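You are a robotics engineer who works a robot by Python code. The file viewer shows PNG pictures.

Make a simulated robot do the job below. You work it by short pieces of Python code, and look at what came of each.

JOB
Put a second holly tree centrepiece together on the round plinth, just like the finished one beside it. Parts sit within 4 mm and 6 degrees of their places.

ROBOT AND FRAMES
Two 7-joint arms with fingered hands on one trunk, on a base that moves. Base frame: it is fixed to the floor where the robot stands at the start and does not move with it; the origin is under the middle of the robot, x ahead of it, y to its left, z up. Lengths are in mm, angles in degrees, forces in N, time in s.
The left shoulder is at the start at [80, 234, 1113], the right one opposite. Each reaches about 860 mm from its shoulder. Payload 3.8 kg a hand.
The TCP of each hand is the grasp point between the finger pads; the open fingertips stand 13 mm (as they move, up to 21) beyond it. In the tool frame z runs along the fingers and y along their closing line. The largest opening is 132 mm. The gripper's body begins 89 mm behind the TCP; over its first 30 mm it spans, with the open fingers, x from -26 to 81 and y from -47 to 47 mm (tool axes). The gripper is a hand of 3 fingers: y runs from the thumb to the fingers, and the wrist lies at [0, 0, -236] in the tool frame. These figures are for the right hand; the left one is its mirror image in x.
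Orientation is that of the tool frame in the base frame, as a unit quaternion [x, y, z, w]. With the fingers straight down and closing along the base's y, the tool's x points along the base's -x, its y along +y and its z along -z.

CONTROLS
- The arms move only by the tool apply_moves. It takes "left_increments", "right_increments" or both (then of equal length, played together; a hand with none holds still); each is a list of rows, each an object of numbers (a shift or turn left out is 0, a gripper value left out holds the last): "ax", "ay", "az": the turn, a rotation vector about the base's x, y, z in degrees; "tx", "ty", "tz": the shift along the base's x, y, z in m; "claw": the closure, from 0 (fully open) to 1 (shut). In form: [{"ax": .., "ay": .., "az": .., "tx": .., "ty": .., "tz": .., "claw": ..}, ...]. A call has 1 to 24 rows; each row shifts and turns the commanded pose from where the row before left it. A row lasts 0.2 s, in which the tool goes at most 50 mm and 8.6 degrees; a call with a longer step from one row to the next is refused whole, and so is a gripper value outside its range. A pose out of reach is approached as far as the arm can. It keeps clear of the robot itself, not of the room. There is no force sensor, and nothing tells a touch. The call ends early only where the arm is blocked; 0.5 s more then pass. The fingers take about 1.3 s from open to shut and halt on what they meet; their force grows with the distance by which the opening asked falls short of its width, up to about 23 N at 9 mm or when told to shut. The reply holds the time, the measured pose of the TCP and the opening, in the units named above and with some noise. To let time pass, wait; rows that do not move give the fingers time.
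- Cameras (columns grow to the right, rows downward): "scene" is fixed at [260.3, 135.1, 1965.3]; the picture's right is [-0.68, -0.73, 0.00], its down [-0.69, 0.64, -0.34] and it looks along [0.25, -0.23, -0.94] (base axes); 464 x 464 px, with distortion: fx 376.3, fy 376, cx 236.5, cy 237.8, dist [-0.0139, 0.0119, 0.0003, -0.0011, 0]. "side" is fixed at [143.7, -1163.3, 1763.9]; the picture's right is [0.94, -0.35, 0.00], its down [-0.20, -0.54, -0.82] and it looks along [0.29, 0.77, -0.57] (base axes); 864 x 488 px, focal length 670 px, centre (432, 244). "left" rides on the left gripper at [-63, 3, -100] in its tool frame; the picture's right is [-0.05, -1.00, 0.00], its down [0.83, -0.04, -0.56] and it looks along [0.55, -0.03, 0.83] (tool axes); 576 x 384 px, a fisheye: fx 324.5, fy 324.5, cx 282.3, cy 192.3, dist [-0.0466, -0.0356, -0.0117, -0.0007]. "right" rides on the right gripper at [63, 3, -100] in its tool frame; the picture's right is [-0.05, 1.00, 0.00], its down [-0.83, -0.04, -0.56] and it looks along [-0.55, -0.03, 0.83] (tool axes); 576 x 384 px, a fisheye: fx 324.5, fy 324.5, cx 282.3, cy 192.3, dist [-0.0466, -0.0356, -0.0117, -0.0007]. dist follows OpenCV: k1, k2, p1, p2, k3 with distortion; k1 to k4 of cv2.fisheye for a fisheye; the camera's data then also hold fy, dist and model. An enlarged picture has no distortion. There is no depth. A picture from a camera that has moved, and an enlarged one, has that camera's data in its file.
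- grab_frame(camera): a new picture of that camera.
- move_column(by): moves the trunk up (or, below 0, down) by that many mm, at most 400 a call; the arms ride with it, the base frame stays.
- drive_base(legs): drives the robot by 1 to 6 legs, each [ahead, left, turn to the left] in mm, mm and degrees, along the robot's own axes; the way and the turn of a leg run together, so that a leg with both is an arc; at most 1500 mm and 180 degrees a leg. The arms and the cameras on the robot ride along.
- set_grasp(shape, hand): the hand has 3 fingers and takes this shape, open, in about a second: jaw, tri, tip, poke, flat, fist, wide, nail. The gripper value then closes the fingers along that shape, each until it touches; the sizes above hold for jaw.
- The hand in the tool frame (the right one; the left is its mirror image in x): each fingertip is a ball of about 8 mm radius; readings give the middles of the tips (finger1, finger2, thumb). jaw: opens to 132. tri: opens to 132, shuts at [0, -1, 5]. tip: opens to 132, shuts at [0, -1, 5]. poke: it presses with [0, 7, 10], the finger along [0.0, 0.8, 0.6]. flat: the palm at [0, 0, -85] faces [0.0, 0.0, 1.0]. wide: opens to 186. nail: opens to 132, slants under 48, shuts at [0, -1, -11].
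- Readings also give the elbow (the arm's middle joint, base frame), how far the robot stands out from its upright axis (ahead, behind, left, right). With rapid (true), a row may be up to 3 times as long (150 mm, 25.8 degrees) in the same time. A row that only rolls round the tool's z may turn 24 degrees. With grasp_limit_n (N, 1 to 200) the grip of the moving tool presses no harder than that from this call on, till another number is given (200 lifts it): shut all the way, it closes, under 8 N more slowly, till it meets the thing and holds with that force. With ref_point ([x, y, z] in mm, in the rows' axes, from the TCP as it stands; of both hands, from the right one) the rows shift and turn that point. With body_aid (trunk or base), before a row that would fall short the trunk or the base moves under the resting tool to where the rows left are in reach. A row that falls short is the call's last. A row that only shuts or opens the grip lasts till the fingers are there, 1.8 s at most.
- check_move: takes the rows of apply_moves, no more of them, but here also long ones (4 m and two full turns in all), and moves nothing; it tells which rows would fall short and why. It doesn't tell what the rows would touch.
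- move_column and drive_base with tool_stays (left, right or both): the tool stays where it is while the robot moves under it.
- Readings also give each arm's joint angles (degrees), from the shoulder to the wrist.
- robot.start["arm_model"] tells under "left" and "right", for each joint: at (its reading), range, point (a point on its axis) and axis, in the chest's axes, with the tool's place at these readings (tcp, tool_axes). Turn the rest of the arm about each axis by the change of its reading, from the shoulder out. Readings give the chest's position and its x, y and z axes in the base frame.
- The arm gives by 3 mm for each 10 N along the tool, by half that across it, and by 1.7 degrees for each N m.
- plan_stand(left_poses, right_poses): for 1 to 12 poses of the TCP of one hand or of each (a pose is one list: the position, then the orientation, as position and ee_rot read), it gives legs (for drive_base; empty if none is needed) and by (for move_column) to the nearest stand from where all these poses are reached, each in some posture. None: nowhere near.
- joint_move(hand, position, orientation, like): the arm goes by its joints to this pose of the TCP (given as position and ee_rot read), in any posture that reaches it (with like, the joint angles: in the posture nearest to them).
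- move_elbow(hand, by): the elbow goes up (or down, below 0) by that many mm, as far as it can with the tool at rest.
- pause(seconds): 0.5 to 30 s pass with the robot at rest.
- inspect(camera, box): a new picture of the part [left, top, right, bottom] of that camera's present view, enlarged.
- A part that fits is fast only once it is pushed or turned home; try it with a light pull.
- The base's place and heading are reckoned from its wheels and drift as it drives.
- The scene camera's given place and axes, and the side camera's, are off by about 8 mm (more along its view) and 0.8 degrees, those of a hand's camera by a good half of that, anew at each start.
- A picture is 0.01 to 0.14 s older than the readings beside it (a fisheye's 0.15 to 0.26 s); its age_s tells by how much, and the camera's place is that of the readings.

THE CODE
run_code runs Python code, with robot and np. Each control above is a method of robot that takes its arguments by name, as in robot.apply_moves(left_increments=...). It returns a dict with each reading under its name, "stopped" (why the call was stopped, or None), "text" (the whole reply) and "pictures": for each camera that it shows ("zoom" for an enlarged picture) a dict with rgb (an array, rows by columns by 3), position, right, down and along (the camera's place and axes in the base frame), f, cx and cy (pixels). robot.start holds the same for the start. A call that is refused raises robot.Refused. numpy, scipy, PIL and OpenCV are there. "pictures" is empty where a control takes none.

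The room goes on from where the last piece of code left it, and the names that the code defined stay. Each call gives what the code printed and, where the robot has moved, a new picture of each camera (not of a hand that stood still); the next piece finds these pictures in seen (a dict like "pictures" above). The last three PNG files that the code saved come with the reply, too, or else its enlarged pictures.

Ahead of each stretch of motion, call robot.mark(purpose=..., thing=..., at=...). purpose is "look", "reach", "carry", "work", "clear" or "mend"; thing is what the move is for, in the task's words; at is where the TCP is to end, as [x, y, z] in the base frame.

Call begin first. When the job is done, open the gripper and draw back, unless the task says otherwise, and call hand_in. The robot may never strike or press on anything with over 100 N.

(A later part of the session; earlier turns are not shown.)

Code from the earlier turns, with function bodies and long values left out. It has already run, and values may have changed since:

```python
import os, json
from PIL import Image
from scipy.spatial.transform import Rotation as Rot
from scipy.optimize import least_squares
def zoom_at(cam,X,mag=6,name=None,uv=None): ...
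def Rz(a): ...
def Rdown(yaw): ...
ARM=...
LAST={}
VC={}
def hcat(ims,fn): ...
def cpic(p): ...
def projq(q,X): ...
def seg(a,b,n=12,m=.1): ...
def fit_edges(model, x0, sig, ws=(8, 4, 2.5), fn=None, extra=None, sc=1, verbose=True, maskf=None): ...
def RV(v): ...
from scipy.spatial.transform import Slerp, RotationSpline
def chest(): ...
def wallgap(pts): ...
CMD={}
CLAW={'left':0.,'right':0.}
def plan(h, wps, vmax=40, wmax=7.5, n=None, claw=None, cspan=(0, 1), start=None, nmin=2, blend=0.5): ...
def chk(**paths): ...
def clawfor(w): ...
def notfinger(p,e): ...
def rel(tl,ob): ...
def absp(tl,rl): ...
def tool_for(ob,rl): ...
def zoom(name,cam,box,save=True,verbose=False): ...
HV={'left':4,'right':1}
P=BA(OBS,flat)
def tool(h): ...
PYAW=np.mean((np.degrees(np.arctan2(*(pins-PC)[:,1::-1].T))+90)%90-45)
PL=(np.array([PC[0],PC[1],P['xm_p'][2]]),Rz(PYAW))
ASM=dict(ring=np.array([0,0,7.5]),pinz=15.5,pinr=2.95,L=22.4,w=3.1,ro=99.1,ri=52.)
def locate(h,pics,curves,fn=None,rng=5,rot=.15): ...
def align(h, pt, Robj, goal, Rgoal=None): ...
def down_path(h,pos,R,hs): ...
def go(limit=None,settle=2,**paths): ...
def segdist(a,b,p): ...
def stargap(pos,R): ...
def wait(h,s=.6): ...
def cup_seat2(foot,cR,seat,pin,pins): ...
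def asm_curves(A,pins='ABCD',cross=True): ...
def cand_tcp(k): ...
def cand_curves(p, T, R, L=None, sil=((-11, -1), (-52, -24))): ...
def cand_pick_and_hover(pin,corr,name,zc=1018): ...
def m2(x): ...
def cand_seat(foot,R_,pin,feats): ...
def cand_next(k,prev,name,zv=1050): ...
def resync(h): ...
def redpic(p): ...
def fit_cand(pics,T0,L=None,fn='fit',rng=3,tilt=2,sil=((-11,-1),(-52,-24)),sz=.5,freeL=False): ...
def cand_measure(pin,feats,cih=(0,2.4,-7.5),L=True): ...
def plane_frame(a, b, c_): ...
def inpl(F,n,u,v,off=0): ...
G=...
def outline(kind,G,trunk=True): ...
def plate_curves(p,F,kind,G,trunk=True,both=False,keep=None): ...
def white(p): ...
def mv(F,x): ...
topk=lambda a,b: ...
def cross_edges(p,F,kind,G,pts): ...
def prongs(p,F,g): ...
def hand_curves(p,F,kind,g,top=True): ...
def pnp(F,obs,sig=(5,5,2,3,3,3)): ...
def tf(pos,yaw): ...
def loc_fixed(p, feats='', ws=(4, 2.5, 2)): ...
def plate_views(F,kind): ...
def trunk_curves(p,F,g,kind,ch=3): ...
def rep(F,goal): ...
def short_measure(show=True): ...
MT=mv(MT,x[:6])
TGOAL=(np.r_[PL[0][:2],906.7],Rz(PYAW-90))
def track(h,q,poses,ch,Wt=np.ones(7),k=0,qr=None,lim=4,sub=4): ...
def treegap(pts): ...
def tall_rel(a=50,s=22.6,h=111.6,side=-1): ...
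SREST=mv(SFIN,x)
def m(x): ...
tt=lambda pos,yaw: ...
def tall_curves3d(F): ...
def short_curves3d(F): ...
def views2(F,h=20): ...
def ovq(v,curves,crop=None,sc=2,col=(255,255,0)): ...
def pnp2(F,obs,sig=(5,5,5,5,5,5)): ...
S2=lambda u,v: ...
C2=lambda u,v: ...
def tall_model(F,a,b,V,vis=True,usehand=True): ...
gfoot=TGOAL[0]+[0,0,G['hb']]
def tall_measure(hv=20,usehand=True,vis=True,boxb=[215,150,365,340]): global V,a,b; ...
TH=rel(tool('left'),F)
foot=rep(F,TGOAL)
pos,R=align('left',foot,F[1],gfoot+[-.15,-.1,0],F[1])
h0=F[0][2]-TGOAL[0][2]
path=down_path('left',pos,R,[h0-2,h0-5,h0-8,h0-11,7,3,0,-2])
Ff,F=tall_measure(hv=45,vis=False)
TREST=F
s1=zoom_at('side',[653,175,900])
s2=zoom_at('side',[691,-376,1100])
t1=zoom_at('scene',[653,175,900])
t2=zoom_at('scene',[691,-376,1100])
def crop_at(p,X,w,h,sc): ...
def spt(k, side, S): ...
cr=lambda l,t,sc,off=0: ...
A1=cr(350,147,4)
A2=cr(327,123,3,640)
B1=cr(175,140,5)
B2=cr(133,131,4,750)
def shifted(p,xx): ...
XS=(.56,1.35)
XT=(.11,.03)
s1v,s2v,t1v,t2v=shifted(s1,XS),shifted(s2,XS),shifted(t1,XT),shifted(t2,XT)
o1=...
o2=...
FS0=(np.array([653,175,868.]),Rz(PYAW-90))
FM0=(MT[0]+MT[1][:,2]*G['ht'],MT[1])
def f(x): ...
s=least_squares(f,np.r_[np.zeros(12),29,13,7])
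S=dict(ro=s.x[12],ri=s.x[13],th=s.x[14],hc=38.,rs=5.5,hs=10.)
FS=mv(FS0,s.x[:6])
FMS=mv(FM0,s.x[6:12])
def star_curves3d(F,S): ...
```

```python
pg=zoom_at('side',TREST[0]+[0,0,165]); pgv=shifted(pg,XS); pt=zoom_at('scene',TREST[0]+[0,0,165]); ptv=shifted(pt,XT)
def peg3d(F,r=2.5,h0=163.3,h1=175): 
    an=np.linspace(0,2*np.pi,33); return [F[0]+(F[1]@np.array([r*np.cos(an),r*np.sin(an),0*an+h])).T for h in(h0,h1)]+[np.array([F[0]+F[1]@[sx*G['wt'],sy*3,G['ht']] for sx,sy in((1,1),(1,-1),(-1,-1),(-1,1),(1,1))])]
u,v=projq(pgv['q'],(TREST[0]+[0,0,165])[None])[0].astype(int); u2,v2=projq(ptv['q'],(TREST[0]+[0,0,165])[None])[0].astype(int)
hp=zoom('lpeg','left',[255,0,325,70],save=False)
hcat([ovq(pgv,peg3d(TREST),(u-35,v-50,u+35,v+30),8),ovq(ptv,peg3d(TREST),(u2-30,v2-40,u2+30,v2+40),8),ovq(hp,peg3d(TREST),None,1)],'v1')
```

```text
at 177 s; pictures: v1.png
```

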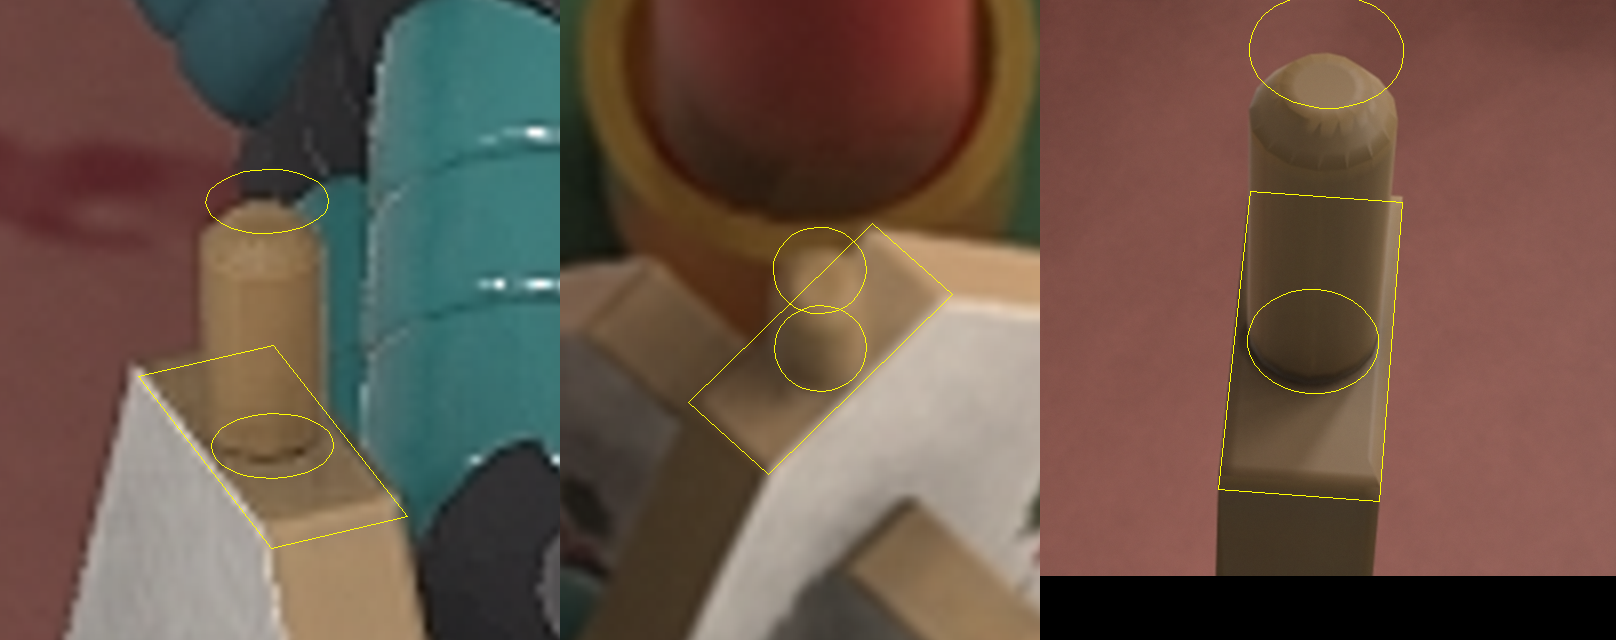

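```python
S.update(hc=36.3,rs=6.3,hs=11.); FS=(FS[0]+[0,0,1.7],FS[1]); FMS=(FMS[0]+FMS[1][:,2]*1.7,FMS[1])
q0=np.array(LAST['left_joint angles']); ch=chest(); print(ARM['left']['rng'].T)
Cs=FS[0]+[0,0,S['hc']]; Cg=np.r_[PL[0][:2],1108.]
p0,R0=CMD['left']; back=p0-R0[:,2]*45
for name,Rg in[('down2',Rdown(2.3)),('down182',Rdown(182.3)),('tilt36 -y',RV([-36,0,0])@Rdown(2.3)),('tilt36 +y a',RV([36,0,0])@Rdown(2.3)),('tilt36 +y b',RV([36,0,0])@Rdown(182.3))]:
    mid=Rdown(92)
    wps=[(back,R0),([590,90,1060],Rot.from_rotvec(.5*Rot.from_matrix(Rg@R0.T).as_rotvec()).as_matrix()@R0 if '182' not in name and ' b' not in name else mid),(Cs-Rg[:,2]*70,Rg),(Cs,Rg),(Cs+[0,0,60],Rg),(Cg+[20,40,50],Rg),(Cg,Rg)]
    out=track('left',q0,[(np.array(w[0],float),w[1]) for w in wps],ch); print(name,'z',Rg[:,2].round(2))
    for q,pts,e in out: print('   ',q.round(0),'elb',pts[3].round(0),'wall %.0f err %.1f'%(wallgap(pts),e))
```

```text
[[ -66.  -23. -147.    2. -164. -115. -172.]
 [ 170.  147.  147.  144.  164.  115.  172.]]
down2 z [ 0.  0. -1.]
    [ 115.  107.  -85.  120.  -29.   57. -156.] elb [ 216.  302. 1203.] wall 26 err 0.0
    [ 123.   91.  -85.   89.  -50.   87. -154.] elb [ 297.  273. 1217.] wall 59 err 0.0
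    [ 121.   78.  -93.   75.  -73.   90. -160.] elb [ 360.  237. 1205.] wall 97 err 0.0
    [ 114.   78.  -94.   78.  -74.   81. -159.] elb [ 364.  242. 1182.] wall 93 err 0.0
    [ 120.   78.  -93.   76.  -73.   88. -160.] elb [ 361.  238. 1202.] wall 96 err 0.0
    [ 146.   70.  -83.   97.  -55.  105. -119.] elb [ 357.  182. 1299.] wall 152 err 0.0
    [ 144.   68.  -84.  107.  -55.   97. -111.] elb [ 369.  175. 1293.] wall 160 err 0.0
down182 z [ 0.  0. -1.]
    [ 115.  107.  -85.  120.  -29.   57. -156.] elb [ 216.  302. 1203.] wall 26 err 0.0
    [132.  82. -89.  93. -68.  98. -52.] elb [ 336.  239. 1242.] wall 94 err 0.0
    [125.  78. -99.  75. -70.  87.  19.] elb [ 360.  233. 1216.] wall 101 err 0.0
    [ 119.   77. -101.   78.  -71.   79.   20.] elb [ 365.  238. 1193.] wall 97 err 0.0
    [ 124.   78. -100.   75.  -70.   86.   19.] elb [ 360.  234. 1213.] wall 100 err 0.0
    [150.  70. -90.  97. -53. 103.  59.] elb [ 348.  179. 1311.] wall 154 err 0.0
    [148.  68. -91. 107. -54.  94.  67.] elb [ 360.  172. 1307.] wall 162 err 0.0
tilt36 -y z [ 0.   -0.59 -0.81]
    [ 115.  107.  -85.  120.  -29.   57. -156.] elb [ 216.  302. 1203.] wall 26 err 0.0
    [ 116.   94.  -86.   84.  -32.   83. -166.] elb [ 283.  284. 1202.] wall 42 err 0.0
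    [  86.   63.  -15.   37.  -93.  117. -185.] elb [ 392.  226. 1083.] wall -8 err 0.0
    [  74.   61.  -12.   52.  -89.  110. -177.] elb [ 373.  234. 1029.] wall 33 err 0.0
    [  80.   62.  -12.   51.  -89.  115. -173.] elb [ 383.  232. 1058.] wall 33 err 0.0
    [  94.   67.  -15.   99.  -59.  107. -112.] elb [ 387.  232. 1124.] wall 104 err 0.0
    [  87.   66.  -16.  111.  -62.   99. -107.] elb [ 385.  234. 1095.] wall 101 err 0.0
tilt36 +y a z [ 0.    0.59 -0.81]
    [ 115.  107.  -85.  120.  -29.   57. -156.] elb [ 216.  302. 1203.] wall 26 err 0.0
    [ 129.   86.  -85.   94.  -64.   94. -143.] elb [ 319.  255. 1232.] wall 78 err 0.0
    [ 125.   63. -101.   88.  -96.  102. -135.] elb [ 419.  171. 1212.] wall 166 err 0.0
    [ 120.   65. -104.   87. -101.   95. -135.] elb [ 413.  190. 1187.] wall 146 err 0.0
    [ 125.   67. -102.   87.  -98.  100. -140.] elb [ 404.  191. 1213.] wall 145 err 0.0
    [ 165.   48. -114.   94.  -58.  111. -121.] elb [ 355.   59. 1376.] wall 275 err 0.0
    [ 163.   43. -113.  100.  -55.  105. -112.] elb [ 369.   31. 1370.] wall 303 err 0.0
tilt36 +y b z [ 0.    0.59 -0.81]
    [ 115.  107.  -85.  120.  -29.   57. -156.] elb [ 216.  302. 1203.] wall 26 err 0.0
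    [132.  82. -89.  93. -68.  98. -52.] elb [ 336.  239. 1242.] wall 94 err 0.0
    [ 127.   62. -104.   87.  -95.  100.   45.] elb [ 418.  168. 1219.] wall 169 err 0.0
    [ 122.   65. -107.   87.  -99.   93.   45.] elb [ 414.  187. 1194.] wall 149 err 0.0
    [ 127.   67. -105.   87.  -97.   98.   41.] elb [ 403.  188. 1219.] wall 148 err 0.0
    [ 165.   48. -114.   94.  -58.  111.   59.] elb [ 355.   59. 1376.] wall 275 err 0.0
    [ 163.   43. -113.  100.  -55.  105.   68.] elb [ 369.   31. 1370.] wall 303 err 0.0
at 177 s; pictures: none, as the robot has not moved
```

```python
nrm=TH[1][:,1]; print('plate normal in tool',nrm, 'mid-plane y at z=4.5:',TH[0][1]+((TH[0][0]-0)*nrm[0]+(TH[0][2]-4.5)*nrm[2])/nrm[1]); print(VC[('left',HV['left'])], tool('left')[0]-CMD['left'][0], np.degrees(Rot.from_matrix(tool('left')[1]@CMD['left'][1].T).as_rotvec()))
ny=FS[1][:,1]; yawS=np.degrees(np.arctan2(ny[1],ny[0])); print(yawS)
tilt=np.degrees(np.arcsin(nrm[2])); print(tilt)
RG=Rdown(yawS)@RV([-tilt*.85,0,0]); print('star normal in tool',RG.T@ny)
GS=Cs+[0,0,4]-RG@[0,.4,4.5]; print(GS)
c18=clawfor(19); c28=clawfor(28)
pa=[(p0+[0,0,1.],R0,c18)]
back=p0+[0,0,1.]-R0[:,2]*32+[0,0,3]
sl=Slerp([0,1],Rot.from_matrix([R0,RG]))
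wps=[(back,R0),([545,30,1075],sl(.35).as_matrix()),(GS+[-15,-20,105],sl(.9).as_matrix()),(GS+[0,0,42],RG)]
CLAWs=CLAW['left']; CLAW['left']=c18
pb=plan('left',wps,vmax=45,start=(pa[0][0],R0),claw=c28,cspan=(.4,.8)); CLAW['left']=CLAWs
out=track('left',q0,pa+pb,ch)
for (p_,R_,c_),(q,pts,e) in zip(pa+pb,out): print(p_.round(0),round(c_,2),q.round(0),'wall %.0f'%wallgap(pts))
chk(left=pa+pb)
```

```text
plate normal in tool [-0.01  1.    0.05] mid-plane y at z=4.5: -0.3151322075688956
[ 0.44 -1.48  2.44  0.   -0.01 -0.08] [ 0.27 -1.77  2.42] [ 0.2  -0.09  0.05]
2.256687087989819
3.10251944368397
star normal in tool [-0.    1.    0.04]
[652.14 174.07 914.94]
[ 504.  -60. 1020.] 0.86 [ 114.  102.  -87.  124.  -32.   49. -153.] wall 31
[ 503.  -50. 1029.] 0.86 [ 115.  103.  -86.  123.  -31.   51. -154.] wall 29
[ 506.  -29. 1045.] 0.86 [ 116.  105.  -85.  119.  -31.   57. -154.] wall 28
[ 522.   -4. 1058.] 0.86 [ 120.  102.  -83.  113.  -37.   66. -149.] wall 33
[ 539.   21. 1067.] 0.86 [ 122.   99.  -83.  107.  -42.   74. -147.] wall 40
[ 559.   49. 1065.] 0.85 [ 124.   96.  -83.  101.  -48.   81. -147.] wall 48
[ 582.   80. 1053.] 0.83 [ 124.   92.  -84.   95.  -54.   85. -149.] wall 57
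[ 604.  110. 1040.] 0.82 [ 124.   88.  -86.   89.  -60.   88. -152.] wall 67
[ 626.  139. 1025.] 0.8 [ 124.   85.  -88.   83.  -66.   90. -155.] wall 78
[642. 161. 997.] 0.79 [ 122.   82.  -90.   80.  -71.   89. -158.] wall 85
[649. 170. 969.] 0.79 [ 120.   81.  -92.   80.  -73.   86. -158.] wall 86
[652. 174. 957.] 0.79 [ 119.   80.  -92.   80.  -74.   85. -158.] wall 87
[12] every row is in reach
at 177 s; pictures: scene, side
```

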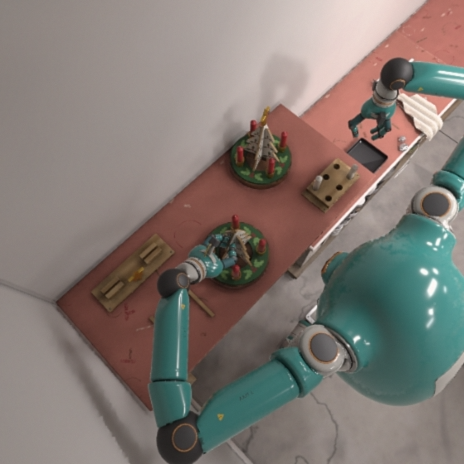

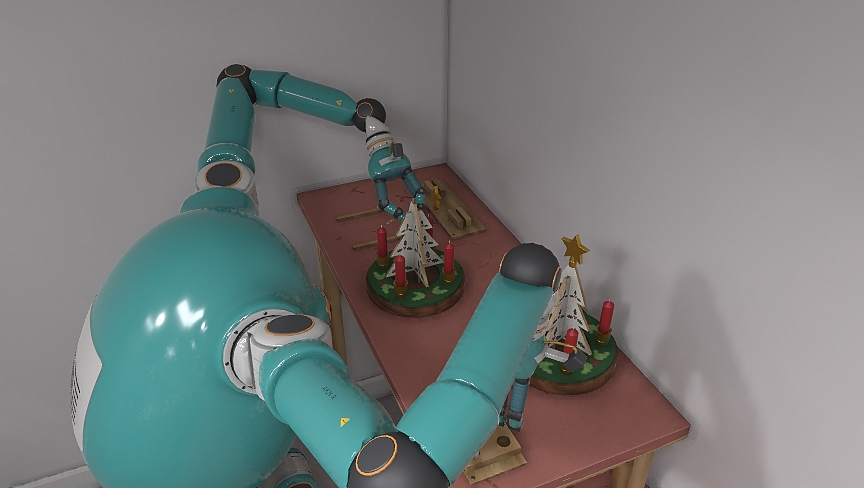

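```python
robot.mark(purpose='clear',thing='tall tree half',at=list(map(float,back)))
r=go(left=[(p0,R0,c18)],settle=0)
robot.mark(purpose='reach',thing='star',at=list(map(float,GS)))
r=go(left=pb,settle=3)
a=zoom('ls1','left',[170,60,400,290],save=False)
s1=zoom_at('side',FS[0]+[0,0,55]); t1=zoom_at('scene',FS[0]+[0,0,35])
hcat([ovq(a,star_curves3d(FS,S),None,1),ovq(shifted(s1,XS),star_curves3d(FS,S),None,1)],'v1')
```

```text
left cmd [ 504.31  -59.7  1018.93] state-cmd [-0.31  0.04 -0.18] read-cmd [-0.71 -0.8   0.87] rot [ 0.16 -0.06  0.09] grip 20.0 
   q [114.1, 102.0, -86.8, 123.9, -32.8, 48.4, -152.9] elbow [241.2, 297.5, 1199.3] tips [[-12.2, 17.6, 5.2], [12.0, 17.6, 5.3], [0.2, -18.0, 4.1]]
t 177.7 stopped None chest [135.3, -241.5, 1102.7] []
left cmd [652.14 174.07 956.94] state-cmd [-0.31 -0.07 -0.19] read-cmd [ 0.36  0.63 -0.14] rot [-0.06  0.21  0.01] grip 27.3 
   q [118.0, 80.3, -91.3, 79.4, -74.6, 85.3, -158.2] elbow [355.0, 246.0, 1197.9] tips [[-12.4, 22.0, 5.2], [11.6, 21.9, 6.2], [0.4, -22.5, 4.3]]
t 180.7 stopped None chest [135.2, -241.6, 1103.0] []
at 181 s; pictures: scene, left, side, v1.png
```

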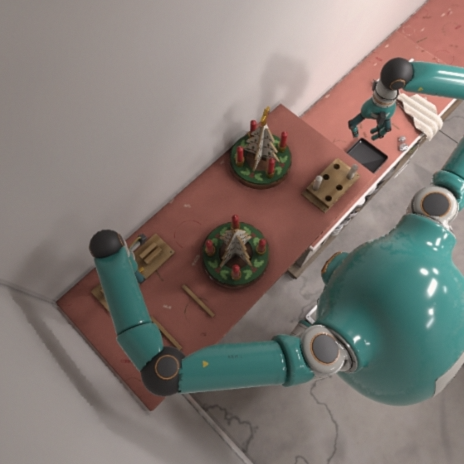

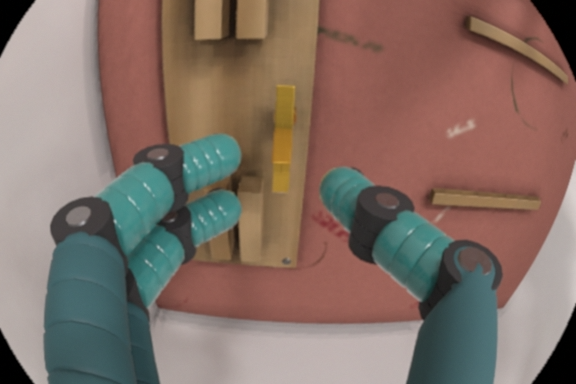

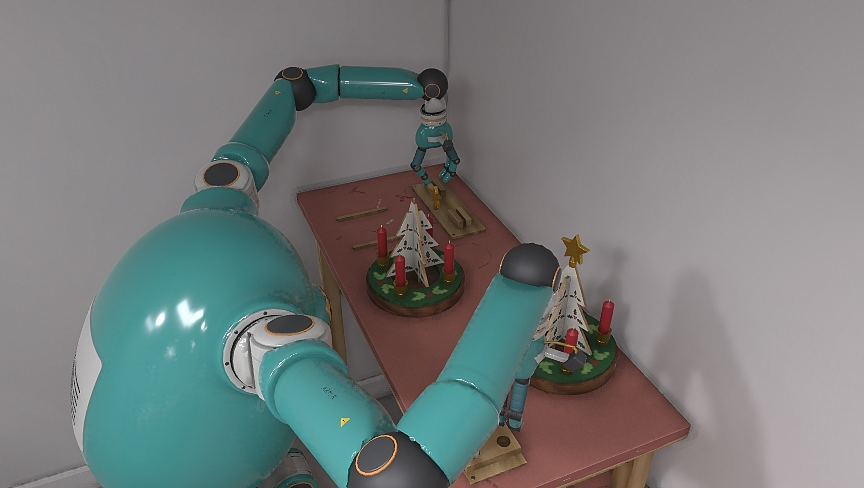

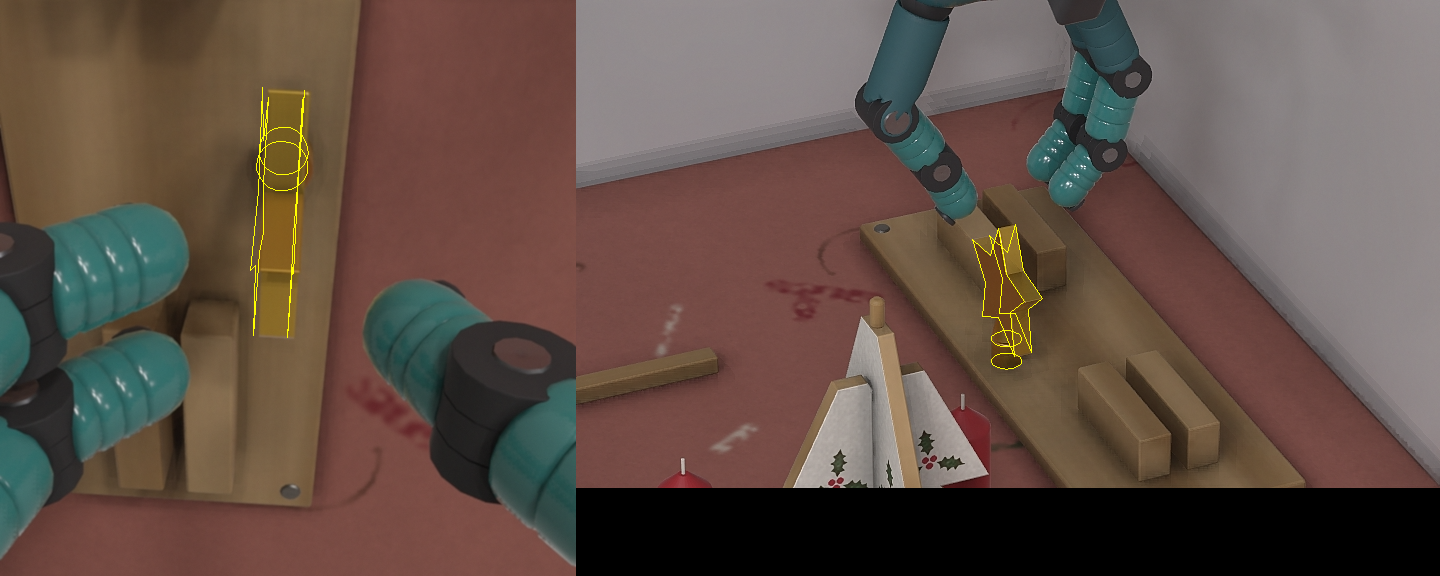

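```python
def star_hand(p,F,S):
    q=p['q'] if 'q' in p else cpic(p); c=F[1].T@(q['position']-F[0]); f=lambda k,sd:F[0]+F[1]@spt(k,sd,S); o=[]
    ks=[(0,1),(1,2),(8,9)] if c[0]>0 else [(10,9),(9,8),(1,2)]
    for k0,k1 in ks:
        o+=[(p,*seg(f(k0,sd),f(k1,sd),10,.12 if (k0,k1)!=ks[2] else .3)) for sd in(1,-1)]
    for k in(0,2,8): o.append((p,*seg(f(k,-1),f(k,1),6,.2)))
    return o
a=zoom('ls1','left',[225,75,345,205],save=False)
x=fit_edges(lambda x:star_hand(a,mv(FS,x),S),[-.7,0.5,0,0,0,0],[2,2,.7,.2,.2,.5],ws=(10,6,3,2.5),fn='fit',maskf=notfinger); FSh=mv(FS,x)
print(FSh, tool('left')[0]-CMD['left'][0])
```

```text
n 72 inl 0.99 med 0.15 x [-1.09 -2.91  3.36 -0.8  -0.04  0.19] sd [0.1  0.37 0.48 0.14 0.11 0.06]
(array([651.66, 171.19, 873.53]), array([[ 0.04,  1.  , -0.  ],
       [-1.  ,  0.04,  0.02],
       [ 0.02,  0.  ,  1.  ]])) [-0.31 -0.07 -0.19]
at 181 s; pictures: fit.png
```

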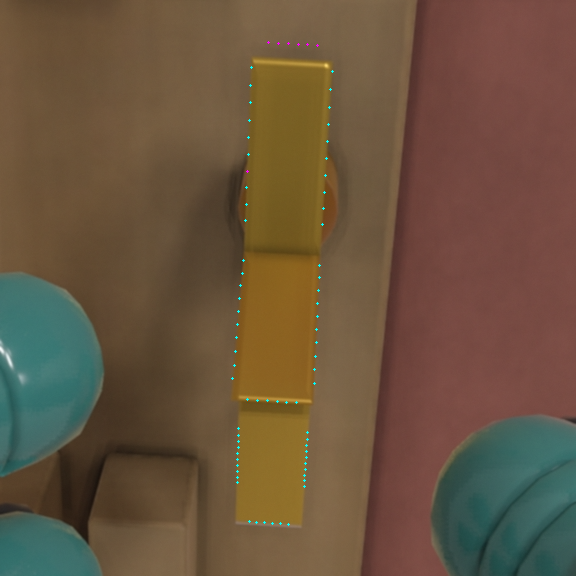

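```python
GS2=Cs+[-1.0,0,4]-RG@[0,0.1,4.5]+[.3,0,0]; print(GS2)
path=plan('left',[(GS2,RG)],vmax=18,claw=clawfor(22),cspan=(.4,1))
r=go(left=path,settle=1)
r=go(left=[(GS2,RG,1.0)],settle=0,limit=200)
wait('left') if False else None
a=zoom('ls2','left',[190,60,400,290],save=False)
s1=zoom_at('side',FS[0]+[0,0,45])
hcat([ovq(a,[],None,1),ovq(shifted(s1,XS),[],(280,80,580,400),2)],'v1')
```

```text
[651.74 174.08 914.96]
left cmd [651.74 174.08 914.96] state-cmd [-0.24 -0.25 -0.29] read-cmd [-1.34  0.02  0.34] rot [-0.06  0.37  0.17] grip 22.2 
   q [113.4, 80.1, -91.7, 81.5, -76.0, 80.1, -157.2] elbow [352.8, 251.7, 1180.2] tips [[-12.2, 19.3, 4.9], [11.9, 18.3, 4.9], [0.5, -20.2, 4.4]]
t 181.7 stopped None chest [135.3, -241.5, 1103.0] []
left cmd [651.74 174.08 914.96] state-cmd [-0.24 -0.25 -0.04] read-cmd [-1.24  0.02  0.24] rot [-0.14  0.12  0.09] grip 5.3 
   q [113.4, 80.2, -91.7, 81.6, -76.1, 80.0, -157.2] elbow [352.8, 251.7, 1180.2] tips [[-11.8, 10.3, 4.9], [12.3, 9.3, 4.8], [0.0, -9.1, 3.0]]
t 183.1 stopped None chest [135.2, -241.5, 1103.0] []
at 183 s; pictures: scene, left, side, v1.png
```

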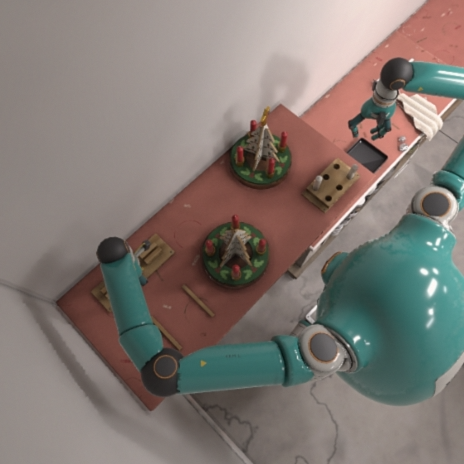

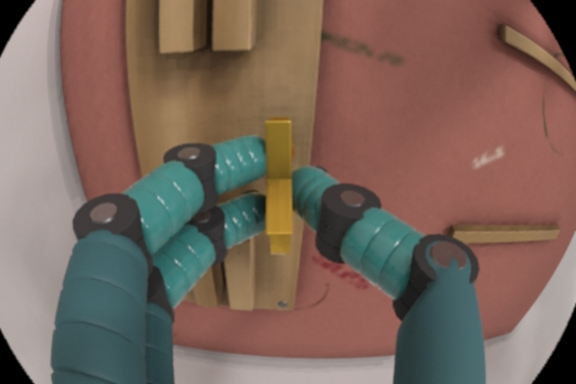

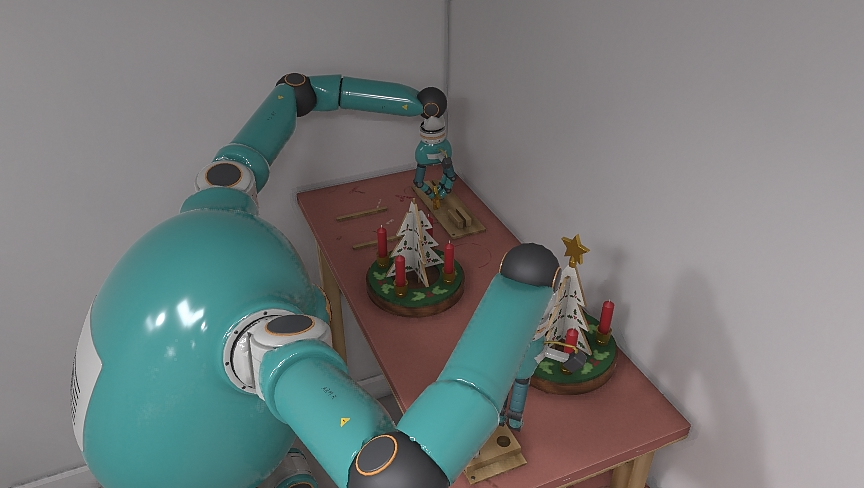

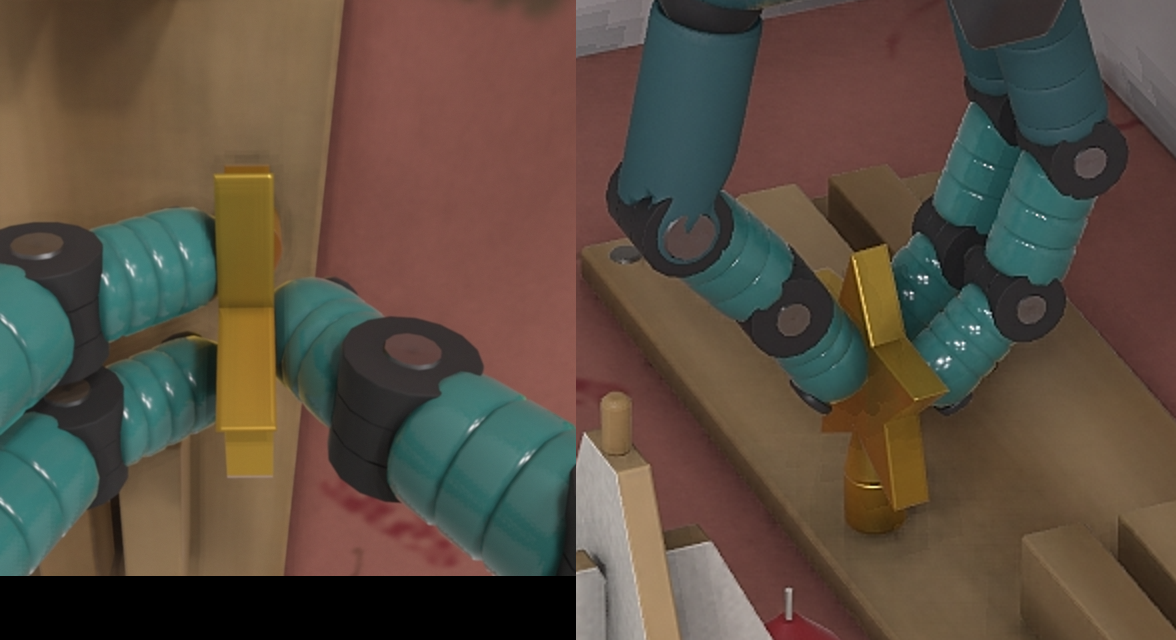

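```python
STH=rel(tool('left'),(FS[0]+[-1.,0,0],FS[1]))
PEG=TREST[0]+TREST[1][:,2]*164.1; print(PEG)
SG=(np.r_[PEG[:2],1071.6],Rz(PYAW-90))
tp,tR=tool_for(SG,STH) if True else None
RG2=Rz(PYAW-yawS)@RG
hov=SG[0]+(GS2-(FS[0]+[-1.,0,0]))+[0,0,20]; print(tp,hov)
p0=CMD['left'][0]
lift=down_path('left',p0,RG,[3,9,18])
pb=plan('left',[(p0+[0,0,75],RG),(hov+[38,62,22],RG2),(hov+[0,0,14],RG2),(hov,RG2)],vmax=46,start=(lift[-1][0],RG))
path=lift+pb
out=track('left',np.array(LAST['left_joint angles']),path,chest())
for (p_,R_,c_),(q,pts,e) in zip(path,out): print(p_.round(0),q.round(0),'wall %.0f'%wallgap(pts))
chk(left=path)
```

```text
[ 505.33  -85.83 1071.06]
[ 505.13  -86.23 1116.35] [ 505.32  -85.85 1136.39]
[652. 174. 918.] [ 114.   80.  -92.   81.  -76.   80. -157.] wall 84
[652. 174. 924.] [ 114.   80.  -91.   81.  -76.   81. -157.] wall 84
[652. 174. 933.] [ 115.   80.  -91.   81.  -76.   82. -158.] wall 85
[652. 174. 948.] [ 117.   80.  -91.   80.  -75.   84. -158.] wall 86
[650. 172. 980.] [ 120.   81.  -90.   79.  -75.   88. -158.] wall 88
[ 636.  146. 1014.] [ 124.   81.  -89.   83.  -73.   92. -153.] wall 89
[ 619.  113. 1042.] [ 127.   81.  -87.   89.  -72.   95. -147.] wall 92
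[ 601.   81. 1069.] [ 131.   80.  -86.   92.  -69.   98. -141.] wall 98
[ 583.   49. 1096.] [ 135.   79.  -84.   95.  -67.  101. -135.] wall 107
[ 566.   17. 1124.] [ 139.   76.  -83.   96.  -63.  103. -129.] wall 120
[ 547.  -17. 1149.] [ 142.   73.  -81.   97.  -60.  105. -123.] wall 136
[ 524.  -55. 1154.] [ 145.   70.  -81.  100.  -57.  104. -116.] wall 151
[ 507.  -83. 1150.] [ 146.   68.  -80.  103.  -55.  102. -111.] wall 163
[ 505.  -86. 1136.] [ 145.   68.  -80.  106.  -56.  100. -110.] wall 161
[14] every row is in reach
at 183 s; pictures: scene, side
```

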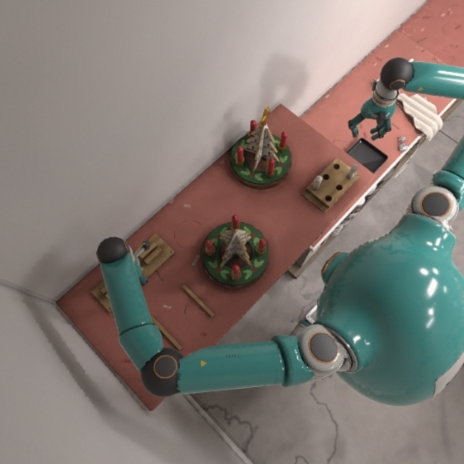

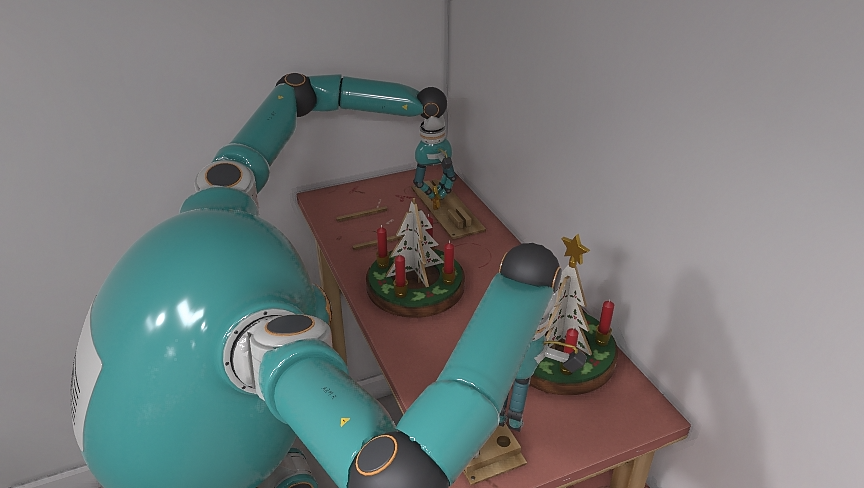

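```python
V=views2(TREST,45)
def m(x):
    F=mv(TREST,x); o=tall_model(F,None,None,V,False,False)
    return o+plate_curves(V['scene2'],F,'tall',G,False,keep=lambda a,b:a[0]<0 and a[1]>40)
x=fit_edges(m,np.zeros(6),[1,1,1,1,1,1],ws=(5,3,2),maskf=notfinger); TREST=mv(TREST,x); rep(TREST,TGOAL)
PEG=TREST[0]+TREST[1][:,2]*164.1; print(PEG)
pgv,ptv=V['side3'],V['scene2']
u,v=projq(pgv['q'],(TREST[0]+[0,0,165])[None])[0].astype(int); u2,v2=projq(ptv['q'],(TREST[0]+[0,0,165])[None])[0].astype(int)
pc=peg3d(TREST,2.55,164.1,172.8)[:2]+peg3d(TREST,1.1,174.3,174.3)[:1]
hcat([ovq(pgv,pc,(u-35,v-50,u+35,v+30),8),ovq(ptv,pc,(u2-30,v2-40,u2+30,v2+40),8)],'v1')
robot.mark(purpose='carry',thing='star',at=list(map(float,hov-[0,0,20])))
r=go(left=path,settle=3)
FSn=absp(tool('left'),STH); print(FSn)
V2=views2((PEG,TREST[1]),10)
a=zoom('ls3','left',[190,60,400,290],save=False)
hcat([ovq(V2['side2'],star_curves3d(FSn,S),(330,80,530,330),3),ovq(V2['scene2'],star_curves3d(FSn,S),(107,107,357,357),3)],'v2'); ovq(a,[],None,1).save('v3.png')
```

```text
fixed cam shifts [0.58 1.35] [0.18 0.03]
n 363 inl 0.8 med 0.38 x [-0.03 -0.45 -0.11 -0.22  0.28  0.19] sd [0.1  0.23 0.17 0.12 0.05 0.08]
foot - slot (plinth axes) [ -0.45  -0.46 -18.12] rot [-0.15  0.01  0.47]
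[ 506.1   -85.67 1070.96]
left cmd [ 505.32  -85.85 1136.39] state-cmd [-0.15 -0.32 -0.22] read-cmd [ 0.38 -1.35  1.31] rot [ 0.02  0.12 -0.1 ] grip 5.4 
   q [146.1, 68.0, -82.0, 104.9, -55.2, 99.7, -110.5] elbow [363.7, 168.7, 1300.5] tips [[-11.8, 9.6, 5.1], [12.3, 8.6, 5.1], [0.0, -8.8, 3.3]]
t 186.6 stopped None chest [135.0, -241.2, 1101.4] []
(array([ 505.39,  -85.8 , 1091.42]), array([[ 0.04,  1.  , -0.  ],
       [-1.  ,  0.04,  0.  ],
       [ 0.  ,  0.  ,  1.  ]]))
fixed cam shifts [0.55 1.33] [0.09 0.  ]
at 187 s; pictures: scene, left, side, v1.png, v2.png, v3.png
```

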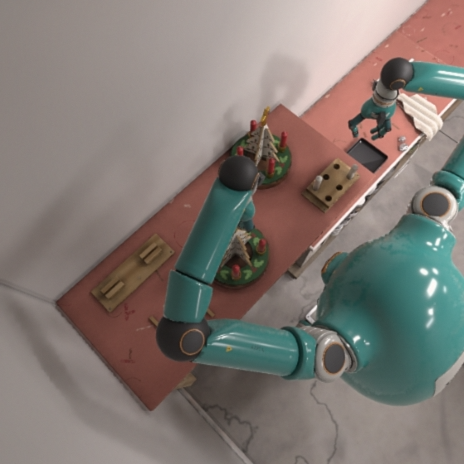

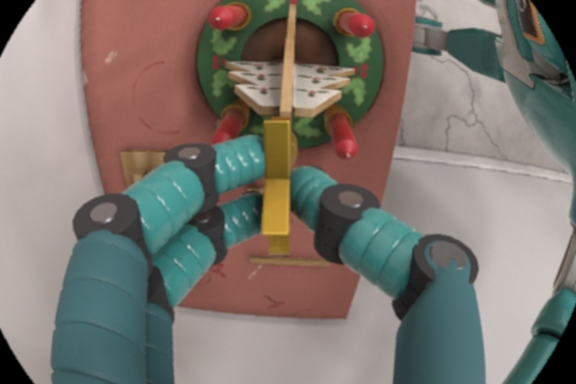

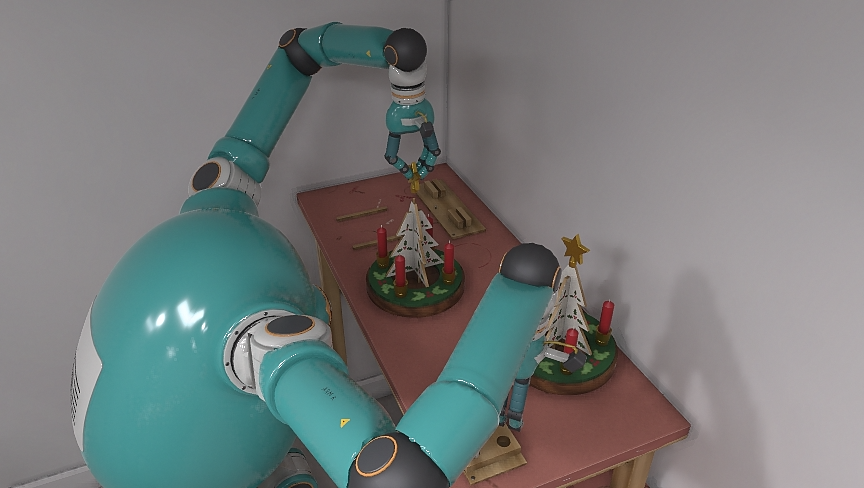

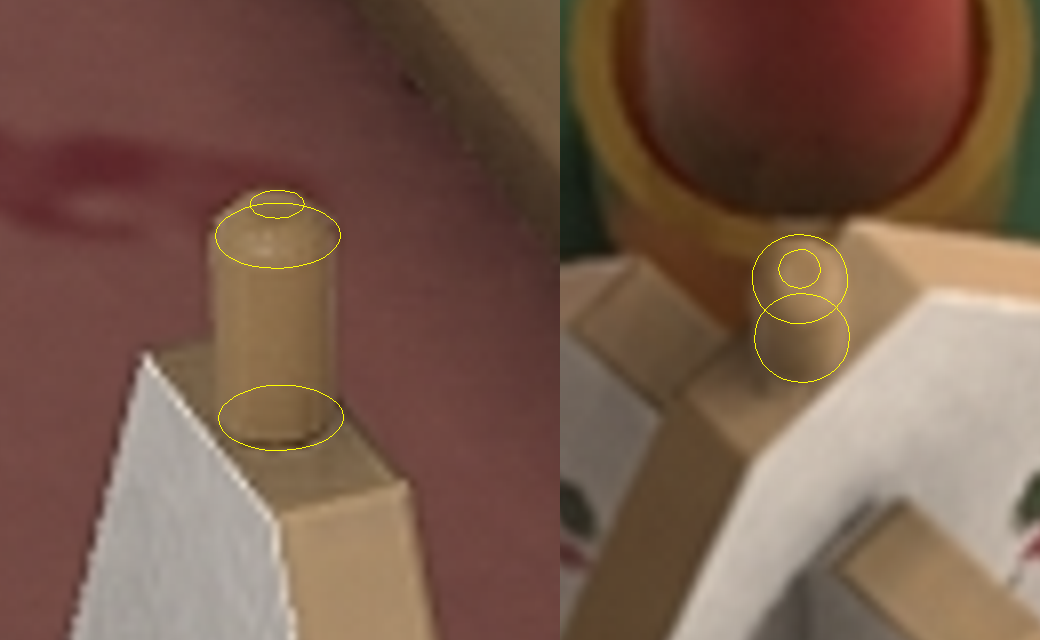

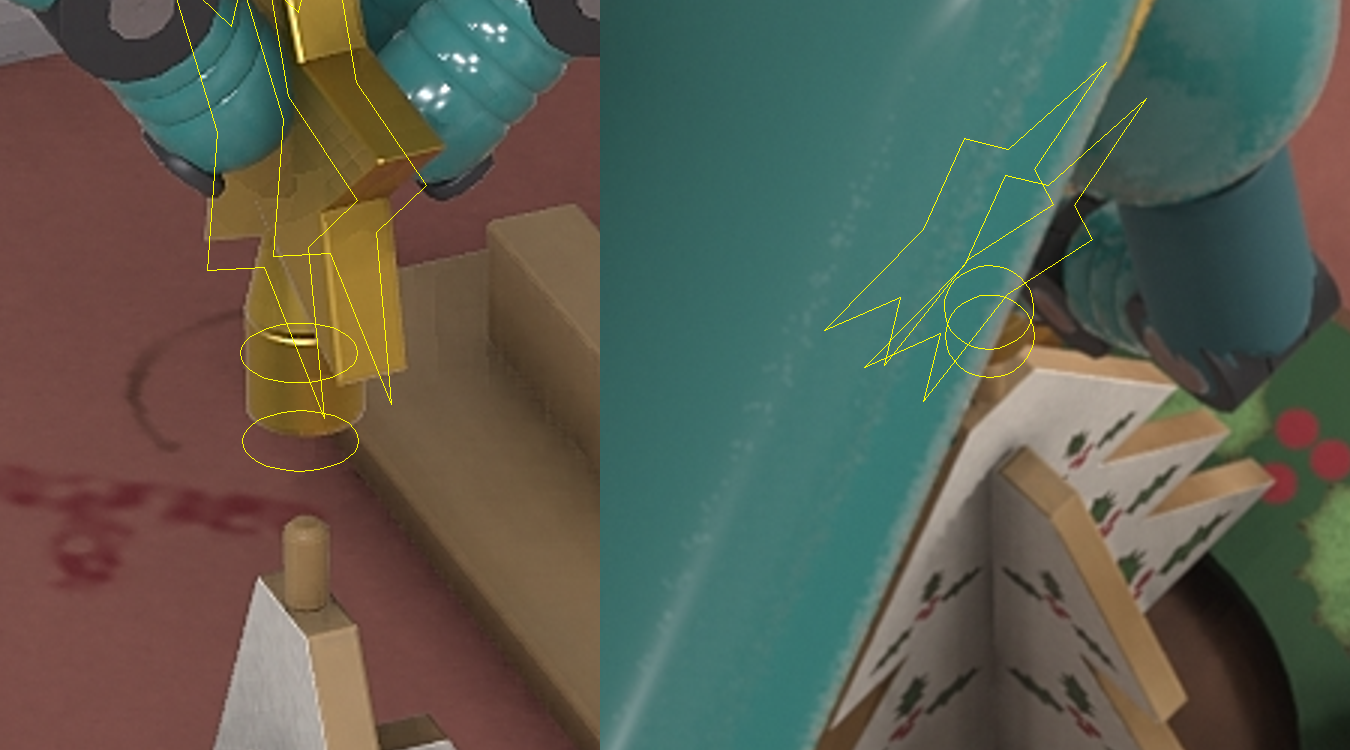

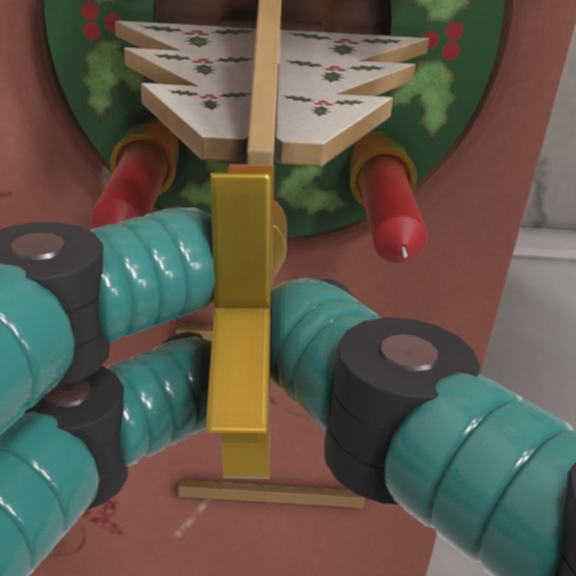

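```python
b=zoom('ls3b','left',[190,0,400,165],save=False); a=zoom('ls3','left',[210,95,350,265],save=False)
sz=zoom_at('side',FSn[0]+[0,0,22]); szv=shifted(sz,(.55,1.33))
def tree_curves_hand(p):
    q=cpic(p); o=[]
    for pp,X,Tn in plate_curves(p,SREST,'short',G,False,keep=lambda a,b:abs(a[0])>10 and abs(b[0])>10): o.append((X,Tn))
    for pp,X,Tn in hand_curves(p,TREST,'tall',G,top=False): o.append((X,Tn))
    return o
x=locate('left',[b],asm_curves(ASM,'')+tree_curves_hand(b),rng=5,fn='loc')
FSn=absp(tool('left'),STH); print(FSn[0], tool('left')[0]-CMD['left'][0])
u,v=projq(szv['q'],(FSn[0]+[0,0,22])[None])[0].astype(int); print(u-100,v-130)
hcat([ovq(szv,[],(u-100,v-130,u+100,v+130),4),ovq(a,[],None,2)],'v1')
hcat([ovq(szv,star_curves3d(FSn,S),(u-100,v-130,u+100,v+130),3),ovq(a,star_curves3d(FSn,S),None,1)],'v2')
```

```text
n 434 inl 0.86 med 0.33 x [ 1.45  0.04  2.19 -0.11  0.01  0.03] sd [0.12 0.27 0.14 0.05 0.02 0.06]
[ 506.79  -86.04 1093.48] [ 1.25 -0.49  1.84]
339 115
at 187 s; pictures: loc.png, v1.png, v2.png
```

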